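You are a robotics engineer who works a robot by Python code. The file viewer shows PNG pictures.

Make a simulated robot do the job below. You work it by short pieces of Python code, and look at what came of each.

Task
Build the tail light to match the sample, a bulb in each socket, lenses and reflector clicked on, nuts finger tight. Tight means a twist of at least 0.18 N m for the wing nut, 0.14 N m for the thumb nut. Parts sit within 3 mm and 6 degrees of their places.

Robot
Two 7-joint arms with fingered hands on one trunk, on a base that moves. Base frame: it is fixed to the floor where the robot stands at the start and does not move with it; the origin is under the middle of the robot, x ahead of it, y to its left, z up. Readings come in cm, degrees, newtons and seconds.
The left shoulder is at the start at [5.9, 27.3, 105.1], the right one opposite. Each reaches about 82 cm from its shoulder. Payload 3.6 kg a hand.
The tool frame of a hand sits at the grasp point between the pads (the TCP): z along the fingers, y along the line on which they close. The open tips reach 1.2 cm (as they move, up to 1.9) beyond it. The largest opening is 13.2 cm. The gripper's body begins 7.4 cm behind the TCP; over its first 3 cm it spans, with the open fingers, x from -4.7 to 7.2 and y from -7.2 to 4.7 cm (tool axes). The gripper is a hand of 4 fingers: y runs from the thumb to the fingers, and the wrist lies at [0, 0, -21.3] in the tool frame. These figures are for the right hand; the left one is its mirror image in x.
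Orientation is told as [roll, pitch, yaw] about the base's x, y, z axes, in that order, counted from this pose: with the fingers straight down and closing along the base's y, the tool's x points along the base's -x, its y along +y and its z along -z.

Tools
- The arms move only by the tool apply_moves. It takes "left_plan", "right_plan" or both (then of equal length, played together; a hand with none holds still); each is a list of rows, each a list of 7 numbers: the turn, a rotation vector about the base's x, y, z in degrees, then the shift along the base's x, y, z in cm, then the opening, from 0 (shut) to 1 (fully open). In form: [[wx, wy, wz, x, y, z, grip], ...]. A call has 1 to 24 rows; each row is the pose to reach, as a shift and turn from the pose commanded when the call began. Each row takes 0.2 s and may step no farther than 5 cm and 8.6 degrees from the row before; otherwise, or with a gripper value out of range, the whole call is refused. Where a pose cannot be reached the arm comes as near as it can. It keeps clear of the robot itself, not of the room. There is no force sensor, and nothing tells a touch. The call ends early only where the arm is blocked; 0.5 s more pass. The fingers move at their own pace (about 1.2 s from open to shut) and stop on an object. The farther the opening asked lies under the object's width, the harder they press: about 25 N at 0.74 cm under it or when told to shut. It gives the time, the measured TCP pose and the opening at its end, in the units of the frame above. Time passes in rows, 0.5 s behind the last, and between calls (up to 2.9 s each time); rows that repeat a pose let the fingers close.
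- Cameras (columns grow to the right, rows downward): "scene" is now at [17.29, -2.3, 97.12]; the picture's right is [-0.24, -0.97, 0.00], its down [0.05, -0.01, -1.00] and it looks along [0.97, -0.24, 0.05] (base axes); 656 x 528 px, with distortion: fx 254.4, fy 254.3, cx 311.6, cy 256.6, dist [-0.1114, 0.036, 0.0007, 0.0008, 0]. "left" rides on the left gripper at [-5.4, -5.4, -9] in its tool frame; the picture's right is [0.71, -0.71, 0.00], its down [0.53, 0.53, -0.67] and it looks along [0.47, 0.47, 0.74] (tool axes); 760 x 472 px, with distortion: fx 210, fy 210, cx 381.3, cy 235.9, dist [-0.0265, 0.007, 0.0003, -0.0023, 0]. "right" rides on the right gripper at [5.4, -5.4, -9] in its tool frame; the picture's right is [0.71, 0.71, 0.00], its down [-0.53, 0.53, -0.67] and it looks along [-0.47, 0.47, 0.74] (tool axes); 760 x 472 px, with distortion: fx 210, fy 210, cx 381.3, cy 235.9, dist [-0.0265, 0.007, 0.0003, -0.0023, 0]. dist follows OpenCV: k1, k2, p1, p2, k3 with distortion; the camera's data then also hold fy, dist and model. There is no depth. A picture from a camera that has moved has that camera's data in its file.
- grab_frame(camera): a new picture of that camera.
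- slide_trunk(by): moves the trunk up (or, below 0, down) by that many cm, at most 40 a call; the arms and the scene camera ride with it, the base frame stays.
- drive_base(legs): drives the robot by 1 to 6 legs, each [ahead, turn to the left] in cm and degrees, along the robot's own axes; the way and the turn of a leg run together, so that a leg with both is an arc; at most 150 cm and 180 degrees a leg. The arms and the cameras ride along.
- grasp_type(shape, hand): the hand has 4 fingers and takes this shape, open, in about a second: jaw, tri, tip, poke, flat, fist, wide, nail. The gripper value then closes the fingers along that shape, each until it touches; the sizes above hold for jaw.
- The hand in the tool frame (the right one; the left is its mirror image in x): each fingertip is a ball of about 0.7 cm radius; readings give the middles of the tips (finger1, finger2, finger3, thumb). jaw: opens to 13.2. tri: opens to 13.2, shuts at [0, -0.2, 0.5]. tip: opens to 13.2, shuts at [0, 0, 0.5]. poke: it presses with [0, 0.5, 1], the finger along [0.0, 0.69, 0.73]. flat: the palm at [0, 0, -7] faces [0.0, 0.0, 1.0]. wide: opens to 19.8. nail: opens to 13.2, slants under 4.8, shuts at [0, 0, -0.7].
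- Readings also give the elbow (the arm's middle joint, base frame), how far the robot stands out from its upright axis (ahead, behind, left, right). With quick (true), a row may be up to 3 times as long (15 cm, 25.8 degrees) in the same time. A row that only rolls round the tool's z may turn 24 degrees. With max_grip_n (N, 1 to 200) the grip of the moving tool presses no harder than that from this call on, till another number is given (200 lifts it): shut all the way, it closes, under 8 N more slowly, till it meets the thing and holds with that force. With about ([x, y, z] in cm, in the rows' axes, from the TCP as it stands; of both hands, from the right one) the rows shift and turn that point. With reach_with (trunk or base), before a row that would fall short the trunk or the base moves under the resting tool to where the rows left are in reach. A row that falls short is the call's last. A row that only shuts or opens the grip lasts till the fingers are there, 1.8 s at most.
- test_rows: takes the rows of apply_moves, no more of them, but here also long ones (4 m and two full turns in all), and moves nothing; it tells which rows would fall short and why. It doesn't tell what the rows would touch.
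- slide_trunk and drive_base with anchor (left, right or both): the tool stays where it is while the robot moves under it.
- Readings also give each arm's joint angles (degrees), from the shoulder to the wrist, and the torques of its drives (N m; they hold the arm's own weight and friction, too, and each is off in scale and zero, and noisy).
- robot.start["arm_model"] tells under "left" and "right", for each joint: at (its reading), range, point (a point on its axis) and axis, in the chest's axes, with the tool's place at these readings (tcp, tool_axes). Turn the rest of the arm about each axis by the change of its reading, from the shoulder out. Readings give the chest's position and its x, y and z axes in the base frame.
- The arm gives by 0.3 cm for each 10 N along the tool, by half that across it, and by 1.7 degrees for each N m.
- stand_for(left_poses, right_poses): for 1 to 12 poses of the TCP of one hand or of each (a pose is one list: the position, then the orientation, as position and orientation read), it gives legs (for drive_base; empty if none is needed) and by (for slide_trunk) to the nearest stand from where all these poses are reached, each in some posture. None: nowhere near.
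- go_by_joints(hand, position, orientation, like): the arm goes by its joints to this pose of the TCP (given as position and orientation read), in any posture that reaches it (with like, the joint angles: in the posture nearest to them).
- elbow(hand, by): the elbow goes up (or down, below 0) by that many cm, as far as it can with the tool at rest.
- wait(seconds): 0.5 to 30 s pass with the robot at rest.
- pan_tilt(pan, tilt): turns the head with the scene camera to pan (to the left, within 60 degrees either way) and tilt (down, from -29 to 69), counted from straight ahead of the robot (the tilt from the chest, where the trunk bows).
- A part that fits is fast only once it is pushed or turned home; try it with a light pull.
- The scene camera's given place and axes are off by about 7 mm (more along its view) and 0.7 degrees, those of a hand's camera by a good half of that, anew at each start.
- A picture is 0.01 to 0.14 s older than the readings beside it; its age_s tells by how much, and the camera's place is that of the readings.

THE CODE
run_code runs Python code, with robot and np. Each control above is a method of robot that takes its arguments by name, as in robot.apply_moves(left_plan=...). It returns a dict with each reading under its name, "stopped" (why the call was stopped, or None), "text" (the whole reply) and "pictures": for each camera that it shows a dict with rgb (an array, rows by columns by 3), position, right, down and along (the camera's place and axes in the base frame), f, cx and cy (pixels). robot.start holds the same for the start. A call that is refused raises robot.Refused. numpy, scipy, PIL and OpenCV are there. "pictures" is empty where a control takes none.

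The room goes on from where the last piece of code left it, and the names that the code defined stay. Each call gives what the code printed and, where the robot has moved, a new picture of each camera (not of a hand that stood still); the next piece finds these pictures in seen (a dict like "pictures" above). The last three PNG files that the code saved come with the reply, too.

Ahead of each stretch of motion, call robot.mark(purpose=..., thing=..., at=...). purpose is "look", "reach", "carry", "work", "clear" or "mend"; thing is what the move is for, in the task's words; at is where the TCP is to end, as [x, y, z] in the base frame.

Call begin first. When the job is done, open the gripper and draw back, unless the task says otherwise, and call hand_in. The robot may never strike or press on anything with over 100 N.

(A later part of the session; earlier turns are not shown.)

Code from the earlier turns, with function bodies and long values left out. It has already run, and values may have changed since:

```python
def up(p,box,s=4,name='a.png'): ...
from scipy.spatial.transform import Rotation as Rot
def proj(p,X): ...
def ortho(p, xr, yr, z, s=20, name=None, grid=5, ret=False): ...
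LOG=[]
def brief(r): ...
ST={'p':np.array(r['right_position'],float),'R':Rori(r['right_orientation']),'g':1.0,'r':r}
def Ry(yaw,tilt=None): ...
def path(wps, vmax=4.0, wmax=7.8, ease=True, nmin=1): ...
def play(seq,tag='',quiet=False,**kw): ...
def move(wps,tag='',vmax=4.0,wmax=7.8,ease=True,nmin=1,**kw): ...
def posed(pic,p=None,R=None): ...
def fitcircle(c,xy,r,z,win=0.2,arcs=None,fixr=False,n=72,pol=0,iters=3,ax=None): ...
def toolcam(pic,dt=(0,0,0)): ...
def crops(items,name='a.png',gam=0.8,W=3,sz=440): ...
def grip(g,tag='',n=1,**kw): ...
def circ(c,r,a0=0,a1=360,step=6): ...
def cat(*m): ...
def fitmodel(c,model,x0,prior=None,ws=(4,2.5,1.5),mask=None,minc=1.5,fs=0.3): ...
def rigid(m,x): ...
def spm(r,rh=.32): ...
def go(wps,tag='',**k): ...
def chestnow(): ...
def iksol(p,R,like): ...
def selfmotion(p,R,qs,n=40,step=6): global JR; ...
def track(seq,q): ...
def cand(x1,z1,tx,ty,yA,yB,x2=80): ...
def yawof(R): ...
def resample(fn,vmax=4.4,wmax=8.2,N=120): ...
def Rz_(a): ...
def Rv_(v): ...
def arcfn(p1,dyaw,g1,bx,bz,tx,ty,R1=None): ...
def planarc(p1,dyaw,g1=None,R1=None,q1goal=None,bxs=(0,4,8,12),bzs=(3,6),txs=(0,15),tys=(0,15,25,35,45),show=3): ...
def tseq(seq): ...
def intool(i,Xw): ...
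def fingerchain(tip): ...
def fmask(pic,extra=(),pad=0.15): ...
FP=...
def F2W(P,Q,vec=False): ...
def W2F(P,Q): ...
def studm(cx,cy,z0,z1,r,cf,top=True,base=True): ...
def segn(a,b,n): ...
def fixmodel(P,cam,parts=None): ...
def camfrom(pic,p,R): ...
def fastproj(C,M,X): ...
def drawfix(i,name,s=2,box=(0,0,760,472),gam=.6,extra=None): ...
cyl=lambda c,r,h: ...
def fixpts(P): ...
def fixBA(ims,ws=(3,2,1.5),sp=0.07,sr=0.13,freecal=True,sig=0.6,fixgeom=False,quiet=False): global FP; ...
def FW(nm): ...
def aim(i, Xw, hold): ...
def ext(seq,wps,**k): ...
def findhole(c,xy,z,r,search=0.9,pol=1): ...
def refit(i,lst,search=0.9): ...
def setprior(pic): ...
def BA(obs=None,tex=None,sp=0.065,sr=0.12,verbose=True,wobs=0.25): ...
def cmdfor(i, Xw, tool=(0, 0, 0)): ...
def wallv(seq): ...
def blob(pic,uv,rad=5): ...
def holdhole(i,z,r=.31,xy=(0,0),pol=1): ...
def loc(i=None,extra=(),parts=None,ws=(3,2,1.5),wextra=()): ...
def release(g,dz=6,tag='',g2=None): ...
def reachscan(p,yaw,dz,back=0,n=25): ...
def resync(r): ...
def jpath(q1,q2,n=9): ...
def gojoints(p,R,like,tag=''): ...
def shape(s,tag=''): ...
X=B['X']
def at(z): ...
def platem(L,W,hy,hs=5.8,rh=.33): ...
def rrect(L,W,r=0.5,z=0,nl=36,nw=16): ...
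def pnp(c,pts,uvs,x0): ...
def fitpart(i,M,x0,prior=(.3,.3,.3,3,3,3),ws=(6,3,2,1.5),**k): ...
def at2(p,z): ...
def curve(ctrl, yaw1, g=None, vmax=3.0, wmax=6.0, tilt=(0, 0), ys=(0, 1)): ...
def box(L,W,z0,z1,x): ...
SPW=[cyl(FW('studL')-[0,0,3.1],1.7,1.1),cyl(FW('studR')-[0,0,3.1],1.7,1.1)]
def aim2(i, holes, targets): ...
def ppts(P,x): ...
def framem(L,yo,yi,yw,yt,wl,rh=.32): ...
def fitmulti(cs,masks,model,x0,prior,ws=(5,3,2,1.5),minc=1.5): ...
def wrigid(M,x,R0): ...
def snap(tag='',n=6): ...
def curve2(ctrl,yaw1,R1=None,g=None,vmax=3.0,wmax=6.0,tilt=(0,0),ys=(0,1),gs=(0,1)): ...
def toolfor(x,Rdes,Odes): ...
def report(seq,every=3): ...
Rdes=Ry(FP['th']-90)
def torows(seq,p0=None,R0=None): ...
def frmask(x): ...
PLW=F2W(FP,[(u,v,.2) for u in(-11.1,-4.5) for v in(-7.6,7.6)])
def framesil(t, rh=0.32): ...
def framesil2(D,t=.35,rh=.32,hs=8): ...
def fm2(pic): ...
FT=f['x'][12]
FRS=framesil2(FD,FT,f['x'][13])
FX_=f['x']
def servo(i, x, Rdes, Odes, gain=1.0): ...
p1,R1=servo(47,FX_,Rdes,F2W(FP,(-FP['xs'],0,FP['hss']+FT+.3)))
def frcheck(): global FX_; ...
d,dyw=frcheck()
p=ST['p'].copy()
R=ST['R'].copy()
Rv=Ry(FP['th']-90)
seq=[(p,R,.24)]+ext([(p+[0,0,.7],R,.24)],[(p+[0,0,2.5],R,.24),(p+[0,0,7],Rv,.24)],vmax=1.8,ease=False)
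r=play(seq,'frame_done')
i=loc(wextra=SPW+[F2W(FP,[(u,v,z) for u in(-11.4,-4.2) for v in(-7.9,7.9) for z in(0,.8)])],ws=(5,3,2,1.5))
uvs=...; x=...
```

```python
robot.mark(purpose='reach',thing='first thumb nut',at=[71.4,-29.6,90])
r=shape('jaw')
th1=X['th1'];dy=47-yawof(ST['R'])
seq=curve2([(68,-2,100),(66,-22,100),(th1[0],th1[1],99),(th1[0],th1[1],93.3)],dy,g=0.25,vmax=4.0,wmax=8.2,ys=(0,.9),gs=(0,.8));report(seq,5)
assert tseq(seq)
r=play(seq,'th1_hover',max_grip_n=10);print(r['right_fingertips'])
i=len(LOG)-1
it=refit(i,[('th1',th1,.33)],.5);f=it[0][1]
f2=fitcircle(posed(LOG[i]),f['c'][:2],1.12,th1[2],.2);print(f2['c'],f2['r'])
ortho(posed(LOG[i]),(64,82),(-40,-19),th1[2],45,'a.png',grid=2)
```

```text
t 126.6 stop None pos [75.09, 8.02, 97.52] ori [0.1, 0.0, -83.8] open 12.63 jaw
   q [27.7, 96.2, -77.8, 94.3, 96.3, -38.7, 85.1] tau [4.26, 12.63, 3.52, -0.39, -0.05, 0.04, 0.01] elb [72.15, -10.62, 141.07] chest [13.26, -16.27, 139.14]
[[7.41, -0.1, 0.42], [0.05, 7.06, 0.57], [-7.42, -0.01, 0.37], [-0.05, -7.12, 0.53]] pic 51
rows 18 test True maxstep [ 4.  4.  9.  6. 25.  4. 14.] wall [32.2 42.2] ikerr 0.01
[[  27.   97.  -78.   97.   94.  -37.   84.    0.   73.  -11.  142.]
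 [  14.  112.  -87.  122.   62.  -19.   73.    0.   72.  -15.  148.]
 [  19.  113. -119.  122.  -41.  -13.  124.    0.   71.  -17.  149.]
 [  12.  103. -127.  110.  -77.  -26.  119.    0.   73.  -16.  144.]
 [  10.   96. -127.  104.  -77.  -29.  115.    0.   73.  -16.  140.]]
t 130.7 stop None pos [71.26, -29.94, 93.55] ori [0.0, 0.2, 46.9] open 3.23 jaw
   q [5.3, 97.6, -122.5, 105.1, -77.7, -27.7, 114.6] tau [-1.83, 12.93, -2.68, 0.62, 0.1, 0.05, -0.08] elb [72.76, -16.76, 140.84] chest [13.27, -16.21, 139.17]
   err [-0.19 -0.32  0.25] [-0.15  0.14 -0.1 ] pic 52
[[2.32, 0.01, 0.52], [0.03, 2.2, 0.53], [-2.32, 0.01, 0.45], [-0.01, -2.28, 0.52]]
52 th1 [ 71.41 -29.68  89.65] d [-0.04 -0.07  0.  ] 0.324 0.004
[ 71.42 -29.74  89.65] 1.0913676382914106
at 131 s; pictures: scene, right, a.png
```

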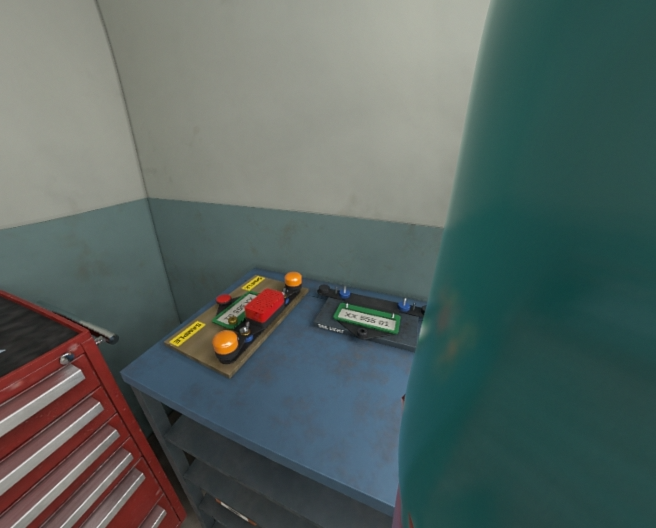

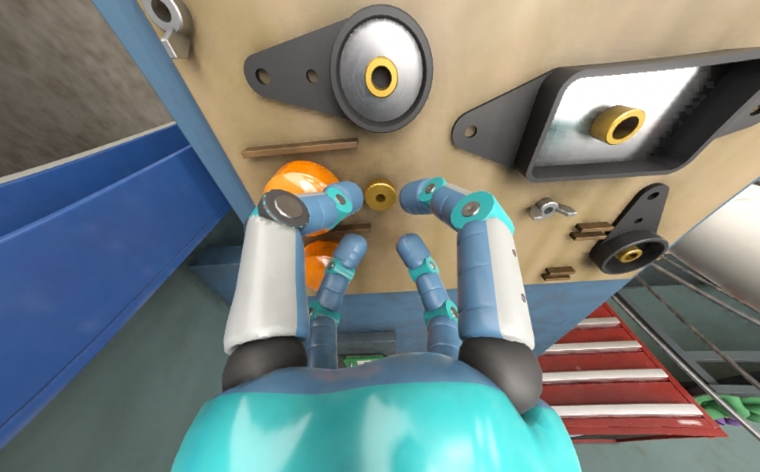

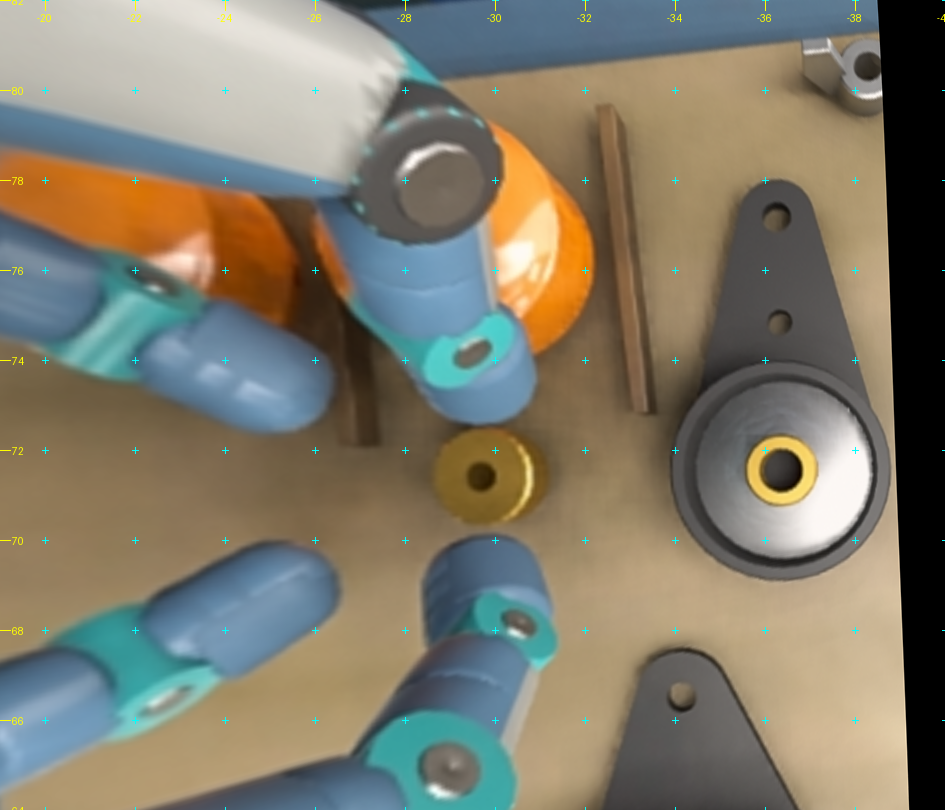

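```python
import inspect
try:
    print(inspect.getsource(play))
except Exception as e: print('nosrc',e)
import dis
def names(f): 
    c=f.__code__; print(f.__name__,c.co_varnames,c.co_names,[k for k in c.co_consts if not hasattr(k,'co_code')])
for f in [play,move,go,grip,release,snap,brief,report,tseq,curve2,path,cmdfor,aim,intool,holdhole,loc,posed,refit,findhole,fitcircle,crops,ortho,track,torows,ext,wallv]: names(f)
print(ST['r'].keys() if isinstance(ST.get('r'),dict) else ST.get('r'))
print(LOG[-1]['r'].keys())
from PIL import Image
Image.fromarray(LOG[52]['rgb'].astype(np.uint8)).resize((1520,944),Image.BICUBIC).save('a.png')
print(cmdfor(52,[71.41,-29.68,89.9]))
```

```text
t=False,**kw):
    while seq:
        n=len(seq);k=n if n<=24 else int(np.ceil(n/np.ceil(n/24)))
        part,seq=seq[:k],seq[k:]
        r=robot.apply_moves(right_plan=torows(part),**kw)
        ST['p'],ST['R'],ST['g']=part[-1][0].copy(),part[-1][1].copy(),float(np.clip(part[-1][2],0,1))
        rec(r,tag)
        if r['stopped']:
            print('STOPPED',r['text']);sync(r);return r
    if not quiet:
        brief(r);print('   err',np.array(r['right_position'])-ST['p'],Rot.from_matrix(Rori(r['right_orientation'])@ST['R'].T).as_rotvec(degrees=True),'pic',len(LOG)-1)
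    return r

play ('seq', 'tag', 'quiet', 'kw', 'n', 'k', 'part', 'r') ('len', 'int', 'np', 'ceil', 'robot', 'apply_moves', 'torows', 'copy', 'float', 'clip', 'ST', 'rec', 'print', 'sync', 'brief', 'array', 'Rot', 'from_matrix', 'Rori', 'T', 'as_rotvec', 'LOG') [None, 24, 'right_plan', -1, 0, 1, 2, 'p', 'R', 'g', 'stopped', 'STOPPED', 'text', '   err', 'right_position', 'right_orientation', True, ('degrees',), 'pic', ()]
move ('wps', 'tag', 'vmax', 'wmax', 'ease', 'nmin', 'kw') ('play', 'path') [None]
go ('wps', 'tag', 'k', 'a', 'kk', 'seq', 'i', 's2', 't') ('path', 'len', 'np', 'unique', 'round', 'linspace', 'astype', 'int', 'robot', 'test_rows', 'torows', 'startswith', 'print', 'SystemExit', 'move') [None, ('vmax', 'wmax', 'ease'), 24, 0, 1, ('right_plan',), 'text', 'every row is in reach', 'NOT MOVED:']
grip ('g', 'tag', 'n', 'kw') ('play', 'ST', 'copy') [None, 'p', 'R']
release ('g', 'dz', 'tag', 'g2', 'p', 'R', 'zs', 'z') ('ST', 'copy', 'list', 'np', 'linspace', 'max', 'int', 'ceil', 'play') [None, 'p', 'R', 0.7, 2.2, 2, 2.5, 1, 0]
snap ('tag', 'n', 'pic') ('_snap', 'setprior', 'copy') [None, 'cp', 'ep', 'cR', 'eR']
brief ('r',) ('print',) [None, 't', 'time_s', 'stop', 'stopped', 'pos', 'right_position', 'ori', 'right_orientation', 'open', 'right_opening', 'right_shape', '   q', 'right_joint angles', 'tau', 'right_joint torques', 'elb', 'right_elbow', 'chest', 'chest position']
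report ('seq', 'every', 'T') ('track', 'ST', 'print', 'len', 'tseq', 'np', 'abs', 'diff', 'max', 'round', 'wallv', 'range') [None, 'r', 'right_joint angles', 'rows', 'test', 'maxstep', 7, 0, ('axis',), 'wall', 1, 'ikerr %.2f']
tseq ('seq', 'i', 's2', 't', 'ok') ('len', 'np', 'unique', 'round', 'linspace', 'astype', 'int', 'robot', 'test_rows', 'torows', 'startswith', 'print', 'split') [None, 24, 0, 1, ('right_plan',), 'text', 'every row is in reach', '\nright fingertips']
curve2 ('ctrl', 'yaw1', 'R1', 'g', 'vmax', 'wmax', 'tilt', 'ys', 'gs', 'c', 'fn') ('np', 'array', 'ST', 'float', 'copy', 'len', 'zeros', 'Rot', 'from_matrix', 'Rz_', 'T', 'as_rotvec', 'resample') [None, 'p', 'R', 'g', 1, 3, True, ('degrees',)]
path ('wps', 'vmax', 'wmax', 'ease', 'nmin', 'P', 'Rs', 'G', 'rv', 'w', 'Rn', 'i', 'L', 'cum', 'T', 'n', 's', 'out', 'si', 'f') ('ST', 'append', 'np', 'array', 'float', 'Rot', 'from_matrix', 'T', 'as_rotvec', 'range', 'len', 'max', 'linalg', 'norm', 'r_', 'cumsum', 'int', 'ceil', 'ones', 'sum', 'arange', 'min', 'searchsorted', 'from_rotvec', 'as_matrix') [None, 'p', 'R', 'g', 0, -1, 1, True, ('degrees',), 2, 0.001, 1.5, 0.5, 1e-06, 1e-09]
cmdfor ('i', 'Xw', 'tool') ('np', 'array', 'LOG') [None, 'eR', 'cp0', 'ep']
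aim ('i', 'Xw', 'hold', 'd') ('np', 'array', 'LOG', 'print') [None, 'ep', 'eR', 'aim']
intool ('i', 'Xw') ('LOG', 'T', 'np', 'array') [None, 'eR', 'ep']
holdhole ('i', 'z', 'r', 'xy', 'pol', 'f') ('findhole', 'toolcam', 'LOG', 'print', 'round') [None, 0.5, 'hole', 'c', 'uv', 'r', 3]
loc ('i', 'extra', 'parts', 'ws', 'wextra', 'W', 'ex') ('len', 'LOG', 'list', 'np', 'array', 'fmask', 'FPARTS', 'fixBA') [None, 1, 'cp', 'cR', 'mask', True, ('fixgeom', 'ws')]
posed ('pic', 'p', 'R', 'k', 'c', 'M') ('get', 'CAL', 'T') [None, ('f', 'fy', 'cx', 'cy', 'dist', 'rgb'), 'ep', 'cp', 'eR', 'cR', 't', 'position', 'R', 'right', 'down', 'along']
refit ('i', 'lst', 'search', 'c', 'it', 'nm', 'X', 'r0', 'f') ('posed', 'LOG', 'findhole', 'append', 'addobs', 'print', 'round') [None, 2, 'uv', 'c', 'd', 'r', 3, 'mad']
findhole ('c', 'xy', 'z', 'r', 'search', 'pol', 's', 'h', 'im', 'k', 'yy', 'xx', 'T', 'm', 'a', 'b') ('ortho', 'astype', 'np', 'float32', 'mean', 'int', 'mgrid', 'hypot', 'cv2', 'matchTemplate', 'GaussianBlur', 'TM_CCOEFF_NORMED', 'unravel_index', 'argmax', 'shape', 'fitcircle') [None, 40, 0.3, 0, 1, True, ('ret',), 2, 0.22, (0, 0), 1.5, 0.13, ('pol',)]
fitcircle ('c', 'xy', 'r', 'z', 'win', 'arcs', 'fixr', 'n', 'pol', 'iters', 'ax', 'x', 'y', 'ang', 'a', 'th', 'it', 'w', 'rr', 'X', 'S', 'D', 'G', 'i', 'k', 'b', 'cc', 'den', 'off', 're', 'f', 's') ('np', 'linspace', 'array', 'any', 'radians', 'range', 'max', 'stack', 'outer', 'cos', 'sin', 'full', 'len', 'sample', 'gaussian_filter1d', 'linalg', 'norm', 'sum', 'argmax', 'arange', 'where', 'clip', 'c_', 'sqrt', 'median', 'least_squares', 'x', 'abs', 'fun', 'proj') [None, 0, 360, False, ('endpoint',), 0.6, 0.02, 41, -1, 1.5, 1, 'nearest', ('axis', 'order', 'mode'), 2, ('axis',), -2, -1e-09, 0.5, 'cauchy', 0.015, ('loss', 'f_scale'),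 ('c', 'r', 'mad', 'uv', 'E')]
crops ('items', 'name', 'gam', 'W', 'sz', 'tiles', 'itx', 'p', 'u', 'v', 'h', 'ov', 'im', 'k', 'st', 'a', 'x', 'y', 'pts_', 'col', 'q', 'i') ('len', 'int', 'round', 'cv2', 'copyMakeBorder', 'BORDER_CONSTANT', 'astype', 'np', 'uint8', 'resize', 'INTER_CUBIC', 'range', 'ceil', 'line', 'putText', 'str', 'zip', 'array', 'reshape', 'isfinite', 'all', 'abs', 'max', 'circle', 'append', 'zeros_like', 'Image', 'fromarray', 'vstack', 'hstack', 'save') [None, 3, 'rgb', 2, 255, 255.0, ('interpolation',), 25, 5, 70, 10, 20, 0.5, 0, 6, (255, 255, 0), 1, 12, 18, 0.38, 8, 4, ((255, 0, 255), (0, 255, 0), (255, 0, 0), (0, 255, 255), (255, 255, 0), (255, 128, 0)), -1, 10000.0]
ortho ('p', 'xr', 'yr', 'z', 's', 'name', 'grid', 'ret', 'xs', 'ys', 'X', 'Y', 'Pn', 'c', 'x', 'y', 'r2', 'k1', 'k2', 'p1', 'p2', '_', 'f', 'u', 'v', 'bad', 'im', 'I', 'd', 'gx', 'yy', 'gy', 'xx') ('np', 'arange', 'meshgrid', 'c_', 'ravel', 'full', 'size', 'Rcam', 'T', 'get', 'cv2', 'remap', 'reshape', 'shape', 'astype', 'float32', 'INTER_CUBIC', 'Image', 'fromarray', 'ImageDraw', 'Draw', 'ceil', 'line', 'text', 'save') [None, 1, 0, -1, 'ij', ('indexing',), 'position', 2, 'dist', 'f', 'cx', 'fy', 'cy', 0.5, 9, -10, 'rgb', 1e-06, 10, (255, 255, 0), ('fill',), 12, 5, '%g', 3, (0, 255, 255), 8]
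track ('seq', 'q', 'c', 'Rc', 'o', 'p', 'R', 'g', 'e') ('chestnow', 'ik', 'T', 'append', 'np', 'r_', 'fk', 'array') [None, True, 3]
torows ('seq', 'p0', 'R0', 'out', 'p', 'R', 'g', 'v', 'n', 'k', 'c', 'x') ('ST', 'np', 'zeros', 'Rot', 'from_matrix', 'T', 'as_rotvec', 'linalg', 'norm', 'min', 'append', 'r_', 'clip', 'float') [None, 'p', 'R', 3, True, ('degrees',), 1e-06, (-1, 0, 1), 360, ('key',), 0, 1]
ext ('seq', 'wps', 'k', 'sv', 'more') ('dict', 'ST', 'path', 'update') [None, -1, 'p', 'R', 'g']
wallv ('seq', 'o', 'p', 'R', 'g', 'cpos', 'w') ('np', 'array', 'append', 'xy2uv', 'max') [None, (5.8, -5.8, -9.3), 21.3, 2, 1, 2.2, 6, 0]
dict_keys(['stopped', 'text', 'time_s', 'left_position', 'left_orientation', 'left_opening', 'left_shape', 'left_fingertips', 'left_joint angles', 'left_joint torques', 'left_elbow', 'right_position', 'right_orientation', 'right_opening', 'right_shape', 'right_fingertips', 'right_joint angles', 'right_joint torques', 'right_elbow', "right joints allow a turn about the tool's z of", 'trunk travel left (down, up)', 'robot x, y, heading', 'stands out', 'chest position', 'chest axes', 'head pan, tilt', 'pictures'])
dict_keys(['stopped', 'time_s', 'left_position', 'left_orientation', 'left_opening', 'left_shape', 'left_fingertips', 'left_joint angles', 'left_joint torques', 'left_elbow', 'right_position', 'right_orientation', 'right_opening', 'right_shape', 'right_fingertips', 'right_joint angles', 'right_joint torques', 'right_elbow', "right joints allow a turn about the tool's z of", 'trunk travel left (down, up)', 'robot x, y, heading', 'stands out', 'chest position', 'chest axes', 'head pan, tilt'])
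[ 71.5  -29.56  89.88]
at 131 s; pictures: a.png
```

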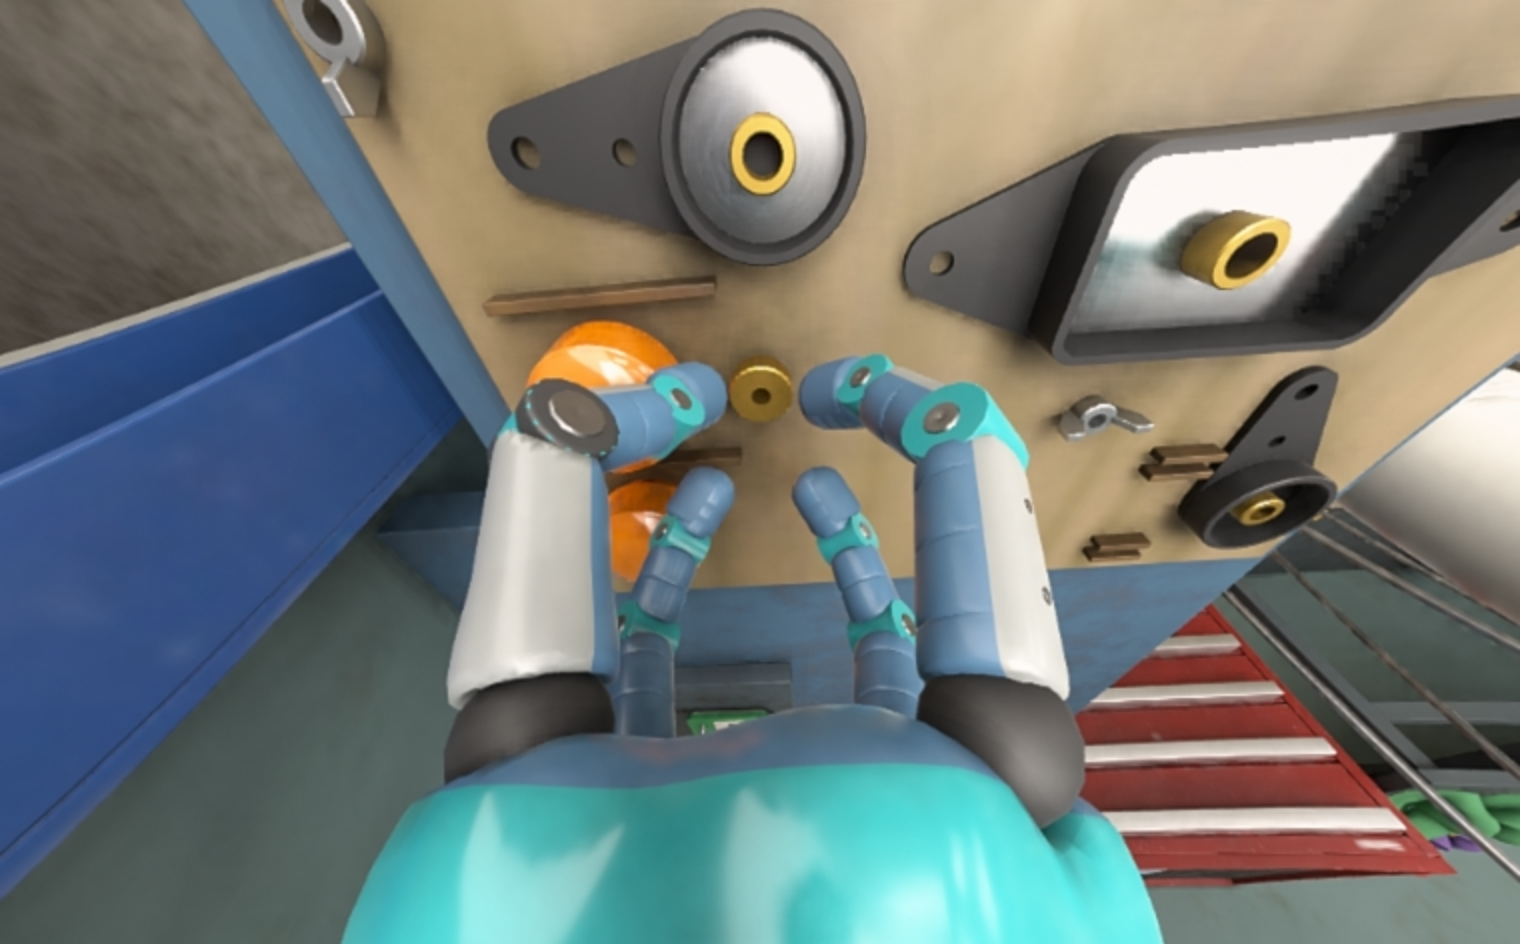

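```python
items=[]
for i in range(len(LOG)):
    try:
        c=posed(LOG[i])
    except Exception as e:
        continue
    for X in ([71.41,-29.68,89.1],[51.85,-56.15,89.1]):
        X=np.array(X); d=X-c['position']
        if d@c['along']<1: continue
        uv=np.array(proj(c,X)).ravel()
        el=np.degrees(np.arctan2(-d[2],np.hypot(d[0],d[1])))
        if 15<uv[0]<745 and 15<uv[1]<455 and np.linalg.norm(d)<22:
            print(i,LOG[i]['tag'],X[:2],uv.round(0),round(np.linalg.norm(d),1),round(el))
```

```text
3 partsA [ 71.41 -29.68] [381. 135.] 19.4 74
5 sp1_hover [ 71.41 -29.68] [682. 141.] 21.2 35
13 sp2_hover [ 51.85 -56.15] [471. 141.] 14.3 62
14 sp2_grip [ 51.85 -56.15] [509. 158.] 11.8 54
15 sp2_lift [ 51.85 -56.15] [467. 120.] 17.3 66
22 nail_open [ 71.41 -29.68] [490. 174.] 21.9 53
23 plate_hover [ 71.41 -29.68] [546. 201.] 17.6 41
24 plate_down [ 71.41 -29.68] [565. 222.] 16.1 36
25 plate_touch [ 71.41 -29.68] [567. 224.] 16.0 35
26 plate_pinch [ 71.41 -29.68] [570. 226.] 15.9 34
27 plate_touch2 [ 71.41 -29.68] [557. 232.] 15.8 35
28 plate_pinch2 [ 71.41 -29.68] [562. 236.] 15.6 34
29 plate_pinch3 [ 71.41 -29.68] [563. 237.] 15.6 33
30 plate_lift1 [ 71.41 -29.68] [546. 217.] 16.6 39
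31 plate_lift2 [ 71.41 -29.68] [506. 177.] 20.6 51
32 plate_set [ 71.41 -29.68] [569. 219.] 16.2 36
33 plate_pinch4 [ 71.41 -29.68] [569. 236.] 15.9 33
34 plate_lift3 [ 71.41 -29.68] [514. 179.] 20.4 49
35 plate_pinch5 [ 71.41 -29.68] [570. 231.] 15.5 34
36 plate_lift4 [ 71.41 -29.68] [556. 220.] 16.2 37
52 th1_hover [ 71.41 -29.68] [380. 194.] 15.1 59
at 131 s; pictures: none, as the robot has not moved
```

```python
crops([(LOG[13],(471,141),25),(LOG[14],(509,158),28),(LOG[24],(565,222),25),(LOG[26],(570,226),25),(LOG[52],(380,194),25),(LOG[5],(682,141),25)],'a.png')
```

```text
at 131 s; pictures: a.png
```

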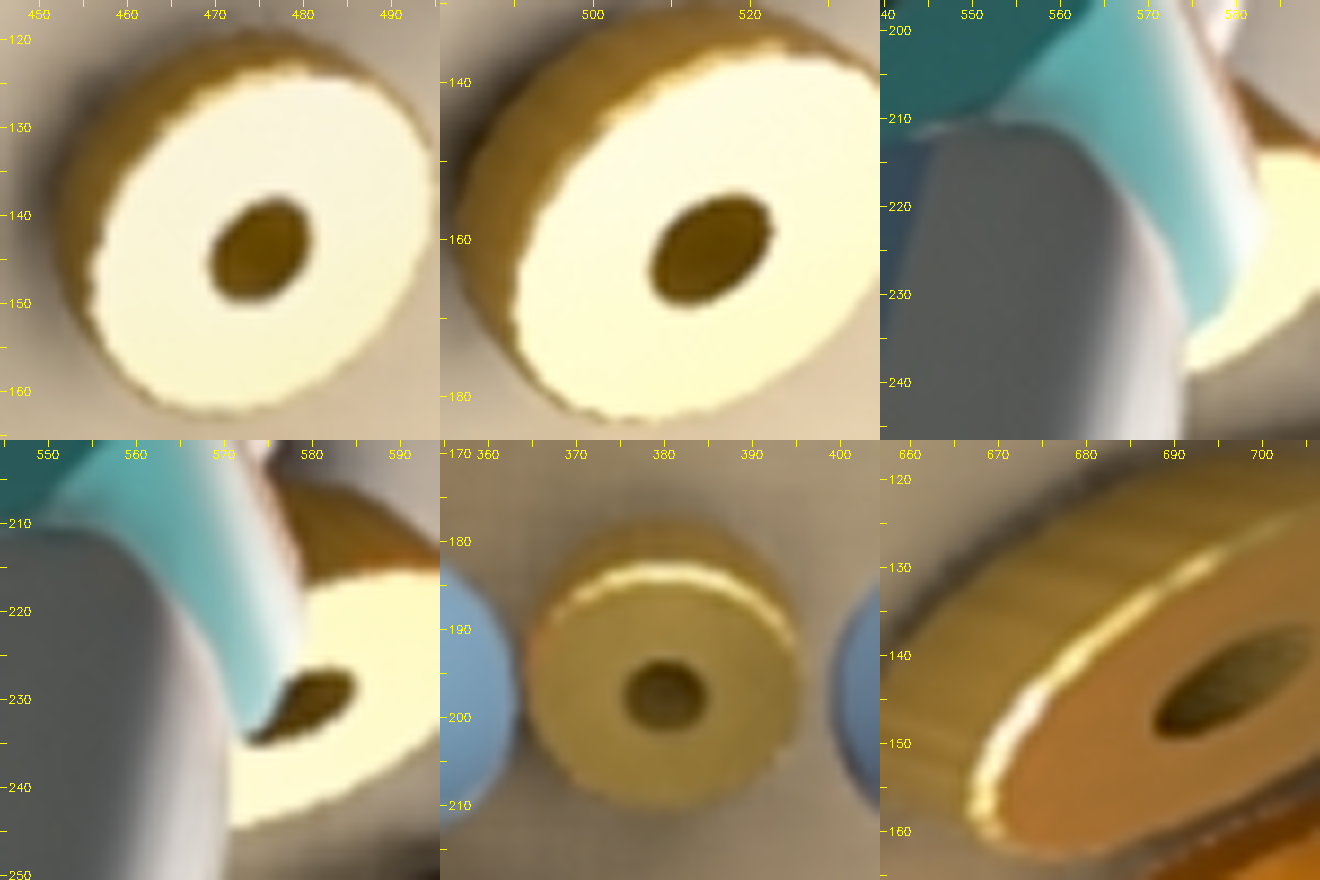

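```python
p=cmdfor(52,[71.41,-29.68,89.94]);print(p)
R=ST['R']
robot.mark(purpose='reach',thing='first thumb nut',at=[float(v) for v in p])
seq=path([(p,R,0.22)],vmax=1.5)
seq+= [(p.copy(),R.copy(),0.0)]
r=play(seq,'th1_grip',max_grip_n=10)
print(r['right_fingertips'])
i=len(LOG)-1
up(LOG[i],(280,160,480,330),5,'a.png')
```

```text
[ 71.5  -29.56  89.92]
t 133.2 stop None pos [71.5, -29.71, 90.02] ori [-0.1, 0.2, 46.8] open 1.72 jaw
   q [4.1, 91.3, -121.0, 99.2, -75.2, -27.9, 115.4] tau [-2.23, 12.05, -2.74, 0.28, 0.04, 0.0, -0.05] elb [72.69, -16.65, 137.22] chest [13.26, -16.19, 139.17]
   err [ 0.   -0.15  0.1 ] [-0.21  0.06 -0.2 ] pic 53
[[1.53, 0.05, 0.54], [-0.04, 1.48, 0.52], [-1.46, -0.02, 0.57], [0.05, -1.39, 0.5]]
at 133 s; pictures: scene, right, a.png
```

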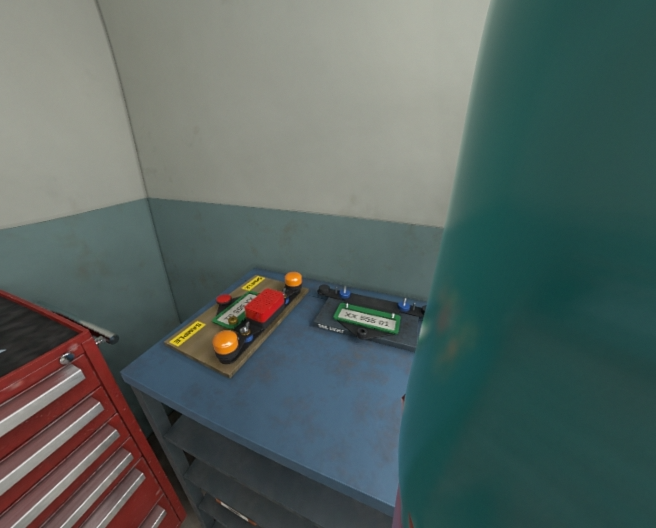

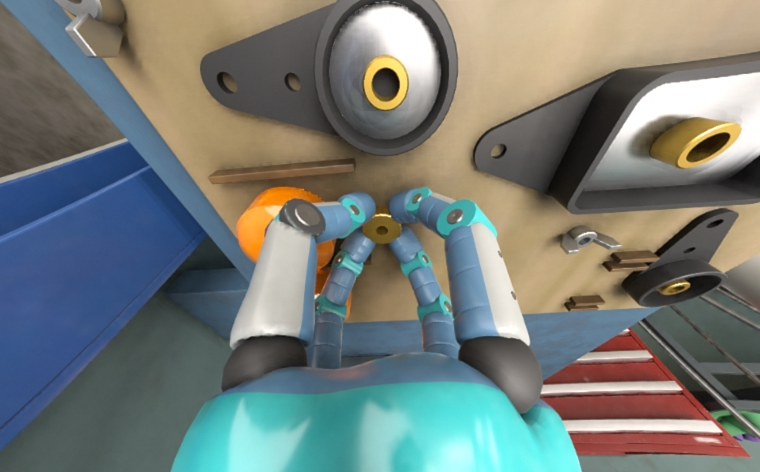

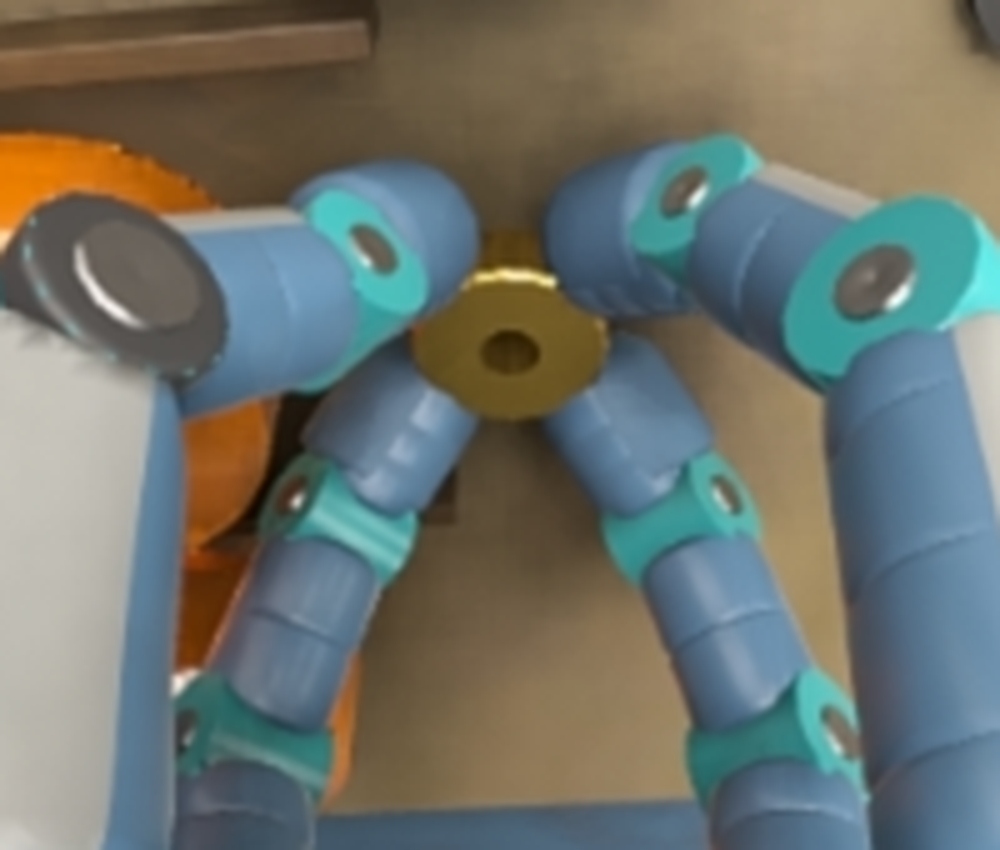

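```python
f=findhole(toolcam(LOG[53]),(0,0),0.25,0.3,0.5,pol=1);print(f['c'],f['r'])
for z in (0.1,0.2,0.3,0.4):
    f=findhole(toolcam(LOG[53]),(0,0),z,0.3,0.5,pol=1);print(z,f['c'],f['r'])
sh=np.array(FW('shL'));print(sh,FW('shR'))
p1=sh+np.array([0,0,1.47+1.6])
R1=Ry(164)
p0=ST['p']
seq=curve2([p0+np.array([0,0,7]),np.array([66,-15,101]),np.array([p1[0]-3,p1[1]-5,p1[2]+5]),p1],117,R1=R1,g=0.0,vmax=3.5,wmax=7,ys=(0.15,0.95))
report(seq)
for s in seq[::2]: print(s[0].round(1),round(yawof(s[1])))
print(ST['r']["right joints allow a turn about the tool's z of"])
```

```text
[-0.01  0.05  0.25] 0.3313298399231458
0.1 [ 0.08 -0.05  0.1 ] 0.325788501280016
0.2 [0.02 0.02 0.2 ] 0.32948269217245324
0.3 [-0.04  0.08  0.3 ] 0.3331770250891283
0.4 [-0.1   0.14  0.4 ] 0.33687151159577416
[74.06 13.64 91.32] [75.32  2.07 91.32]
rows 20 test True maxstep [ 5.  6.  7.  6. 29.  4. 34.] wall [46.4 42.6] ikerr 0.01
[[   5.   94. -121.  102.  -75.  -27.  114.    0.   73.  -16.  139.]
 [  14.  105. -122.  114.  -65.  -19.   86.    0.   72.  -16.  145.]
 [  27.  111. -121.  120.  -22.  -10.   25.    0.   72.  -16.  148.]
 [  26.  112. -104.  122.   50.  -15.  -61.    0.   72.  -16.  148.]
 [  33.  107.  -97.  115.   76.  -26. -101.    0.   72.  -13.  146.]
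 [  39.   98.  -93.  103.   88.  -34. -131.    0.   72.  -10.  143.]
 [  41.   88.  -91.   88.   97.  -39. -160.    0.   72.   -6.  139.]
 [  41.   85.  -90.   83.   99.  -39. -163.    0.   71.   -5.  138.]]
[ 71.4 -29.2  91.6] 47
[ 70.6 -26.1  94.9] 55
[ 70.  -22.5  96.5] 69
[ 69.6 -18.   97.7] 82
[ 69.5 -12.7  98.4] 96
[69.7 -7.1 98.7] 110
[70.2 -1.3 98.5] 123
[71.1  4.1 97.9] 137
[72.2  8.8 96.8] 150
[73.4 12.4 95.3] 164
[60.0, -290.0]
at 133 s; pictures: scene
```

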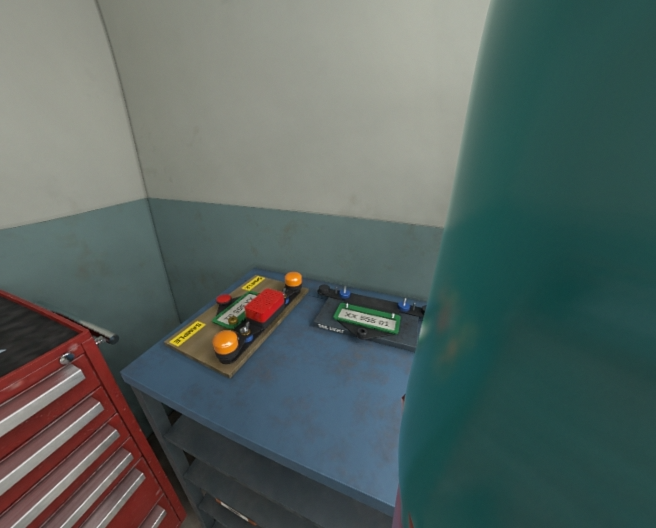

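```python
for c2,c3 in (([63,-22,98],[68,6,98]),([60,-22,97],[66,6,98])):
    seq=curve2([p0+np.array([0,0,7]),np.array(c2),np.array(c3),p1+np.array([0,0,3]),p1],117,R1=R1,g=0.0,vmax=3.5,wmax=7,ys=(0.12,0.95))
    report(seq,4)
    print([ (s[0].round(1).tolist()) for s in seq[:5]])
```

```text
rows 20 test True maxstep [ 8.  5.  2.  6. 25.  3. 29.] wall [46.4 42.6] ikerr 0.01
[[   5.   94. -121.  102.  -75.  -28.  114.    0.   73.  -16.  139.]
 [  20.  106. -124.  118.  -50.  -18.   65.    0.   72.  -16.  145.]
 [  48.  109. -129.  122.   33.  -16.  -38.    0.   72.  -15.  147.]
 [  64.   99. -128.  110.   79.  -24.  -98.    0.   72.   -9.  145.]
 [  64.   88. -122.   91.  104.  -29. -145.    0.   71.   -3.  142.]
 [  59.   83. -117.   82.  111.  -31. -167.    0.   70.   -2.  140.]]
[[71.3, -29.4, 91.5], [70.4, -27.9, 93.7], [69.8, -26.5, 94.6], [69.2, -24.6, 95.4], [68.7, -22.3, 96.0]]
rows 20 test True maxstep [ 9.  5.  4.  7. 20.  2. 24.] wall [46.4 42.6] ikerr 0.01
[[   5.   94. -121.  102.  -74.  -28.  113.    0.   73.  -16.  139.]
 [  20.  105. -125.  120.  -47.  -20.   61.    0.   72.  -16.  145.]
 [  52.  107. -134.  124.   24.  -18.  -28.    0.   72.  -14.  146.]
 [  75.   96. -141.  111.   73.  -21.  -90.    0.   72.   -7.  146.]
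 [  72.   86. -133.   92.  109.  -25. -146.    0.   70.   -2.  143.]
 [  64.   82. -125.   82.  116.  -28. -170.    0.   70.   -1.  140.]]
[[71.2, -29.4, 91.5], [70.0, -27.9, 93.6], [69.2, -26.5, 94.4], [68.3, -24.6, 95.1], [67.6, -22.3, 95.7]]
at 133 s; pictures: scene
```

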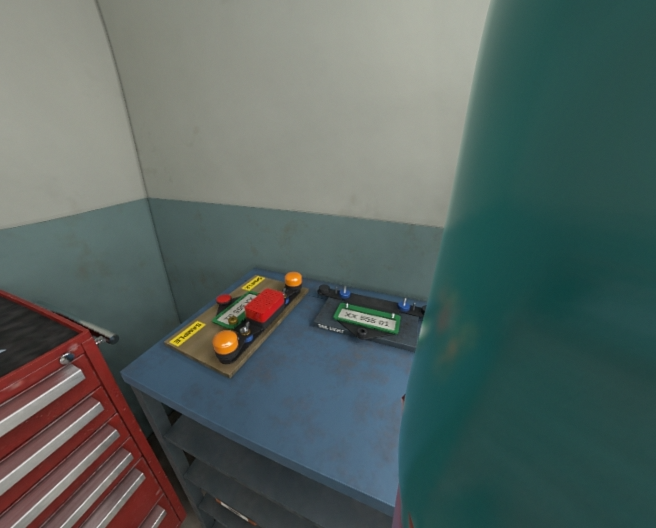

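```python
R1=Ry(156)
seq=curve2([p0+np.array([0,0,8]),np.array([63,-22,98]),np.array([68,6,98]),p1+np.array([0,0,3]),p1],109,R1=R1,g=0.0,vmax=3.3,wmax=7,ys=(0.12,0.95))
assert tseq(seq)
robot.mark(purpose='carry',thing='first thumb nut',at=[float(v) for v in sh+np.array([0,0,1.2])])
r=play(seq,'th1_over')
print(r["right joints allow a turn about the tool's z of"])
i=len(LOG)-1
PFH=[F2W(FP,[(u,v,z) for u in(-11.4,-4.2) for v in(-7.9,7.9) for z in(0,.8)])]
print(type(SPW),len(SPW))
```

```text
t 137.6 stop None pos [73.99, 13.58, 94.59] ori [0.0, 0.0, 156.1] open 1.77 jaw
   q [49.7, 85.3, -102.2, 83.3, 103.8, -35.8, -156.2] tau [6.71, 9.37, 3.45, -0.87, 0.05, -0.1, -0.06] elb [71.1, -4.12, 139.04] chest [13.19, -16.21, 139.16]
   err [-0.07 -0.06  0.2 ] [ 0.  -0.   0.1] pic 54
[350.0, -10.0]
<class 'list'> 2
at 138 s; pictures: scene, right
```

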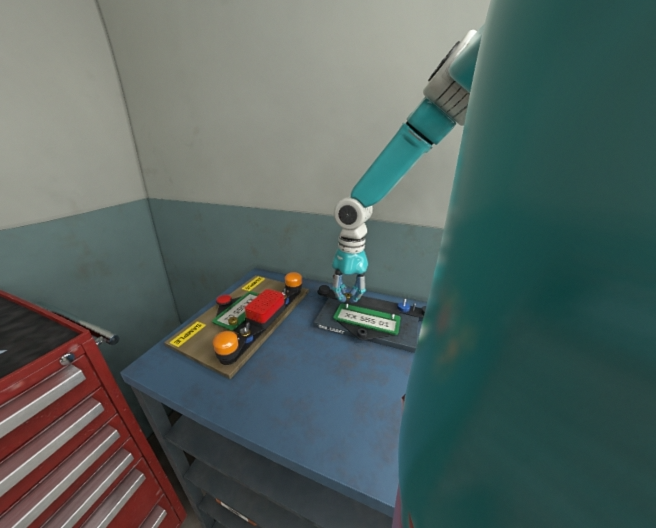

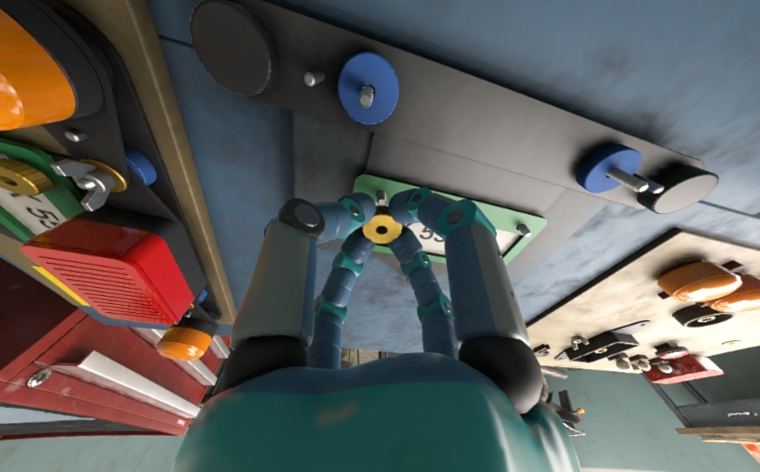

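```python
i=54
o=loc(i,wextra=SPW+PFH)
print(LOG[i]['ep'],LOG[i]['cp0'],yawof(LOG[i]['eR']))
f=findhole(toolcam(LOG[i]),(0,0),0.22,0.32,0.5,pol=1);print(f['c'],f['r'])
drawfix(i,'a.png',s=2)
c=posed(LOG[i])
crops([(LOG[i],proj(c,sh).ravel(),22,[proj(c,sh[None]+0.25*np.c_[np.cos(np.arange(12)*np.pi/6),np.sin(np.arange(12)*np.pi/6),np.zeros(12)])]),(LOG[i],(381,225),30)],'b.png')
print(intool(i,sh))
```

```text
pic 54 th1_over [-0.03 -0.07  0.03  0.17  0.    0.  ] sd [0.01 0.02 0.02] 149 mad 0.22
[74.01 13.59 94.41] [74.06 13.64 94.39] 156.05156789094494
[ 0.02 -0.01  0.22] 0.32164992789008134
[ 0.03 -0.06  3.08]
at 138 s; pictures: a.png, b.png
```

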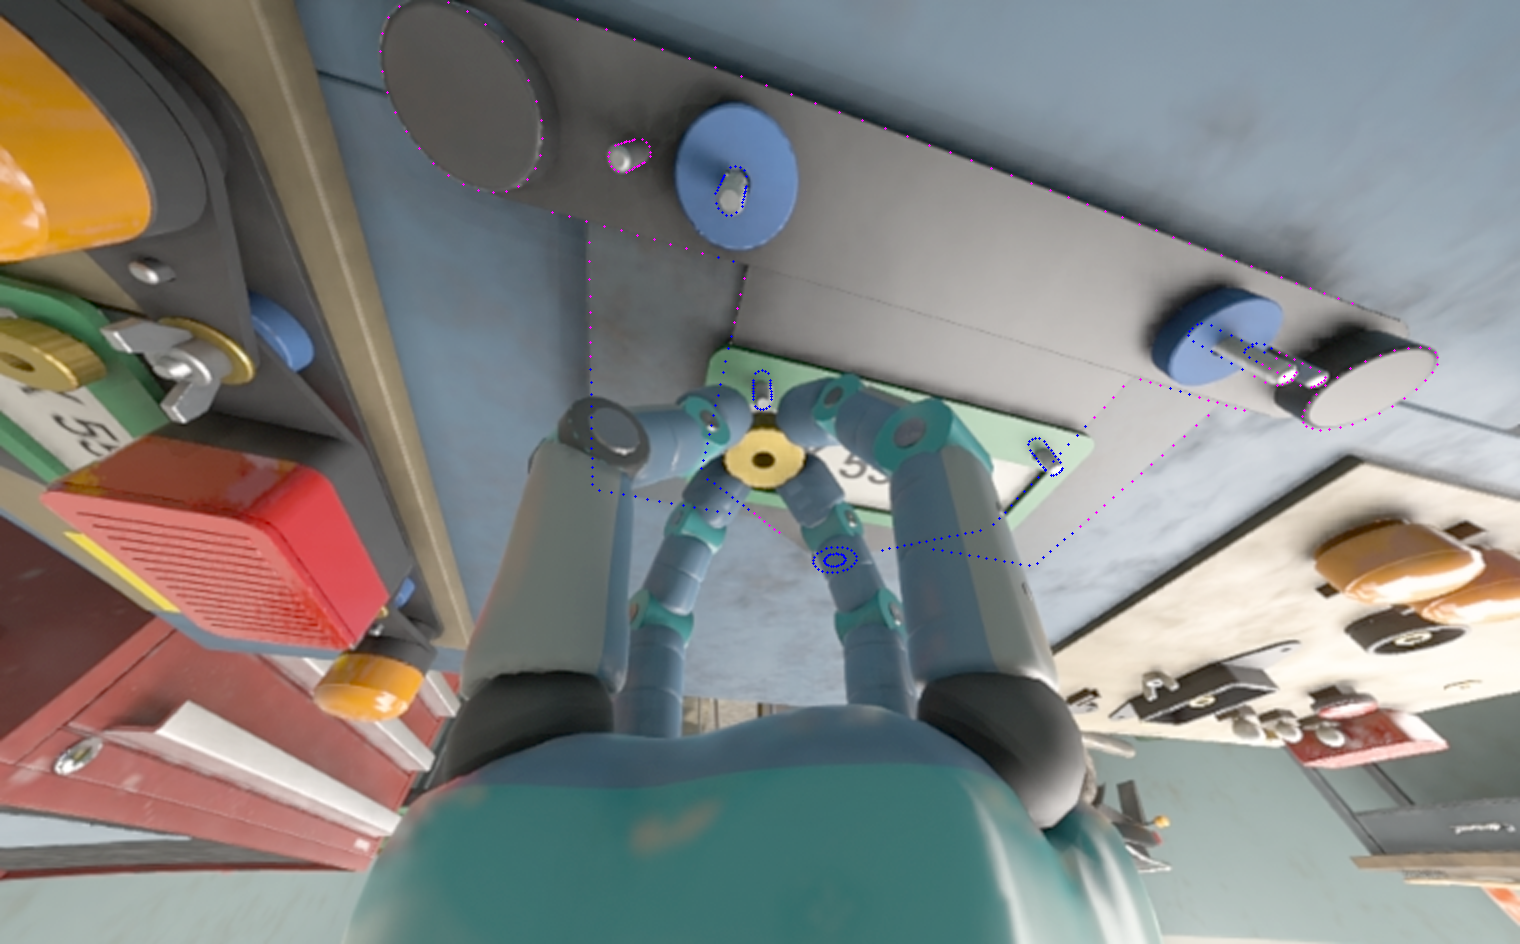

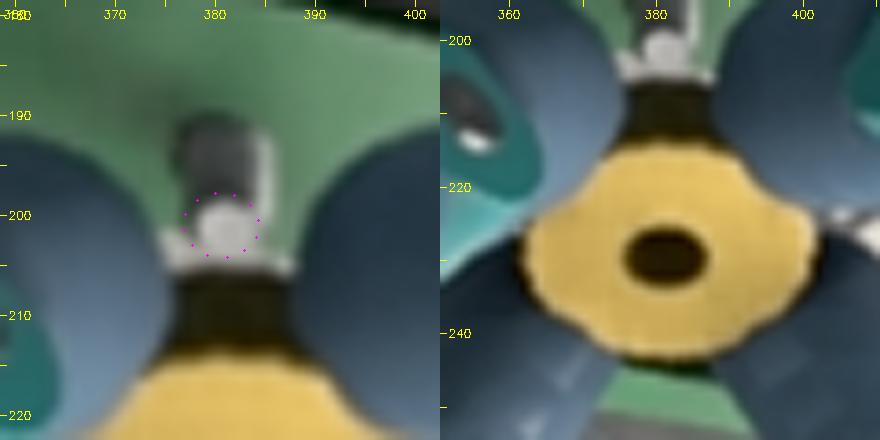

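```python
i=54
pc=cmdfor(i,sh,tool=(0.02,-0.01,1.45));print(pc)
R=ST['R'];p=ST['p'].copy()
seq=[(np.r_[pc[:2],pc[2]+dz],R,0.0) for dz in (1.0,0.45,0.15,-0.08,-0.25)]
r=play(seq,'th1_on')
i=len(LOG)-1
o=loc(i,wextra=SPW+PFH)
print(LOG[i]['ep'],LOG[i]['cp0'],intool(i,sh))
f=findhole(toolcam(LOG[i]),(0,0),0.22,0.32,0.5,pol=1);print(f['c'],f['r'])
print(r['right_fingertips'])
crops([(LOG[54],(381,220),40),(LOG[i],(381,220),40)],'b.png',sz=660,W=2)
```

```text
[74.08 13.69 92.76]
t 138.8 stop None pos [74.05, 13.68, 92.8] ori [0.0, 0.0, 156.0] open 1.77 jaw
   q [47.7, 82.7, -101.6, 80.3, 104.6, -34.6, -157.2] tau [6.85, 9.57, 2.88, -0.84, -0.08, 0.04, 0.01] elb [70.89, -3.48, 137.63] chest [13.2, -16.2, 139.15]
   err [-0.03 -0.01  0.29] [ 0. -0. -0.] pic 55
 pic 55 th1_on [-0.01 -0.04  0.14  0.18  0.03  0.01] sd [0.01 0.01 0.01] 140 mad 0.25
[74.03 13.65 92.68] [74.08 13.69 92.51] [0.03 0.   1.36]
[ 0.02 -0.01  0.22] 0.3207042795443928
[[1.53, 0.05, 0.54], [-0.04, 1.48, 0.52], [-1.46, -0.02, 0.57], [0.05, -1.39, 0.5]]
at 139 s; pictures: scene, right, b.png
```

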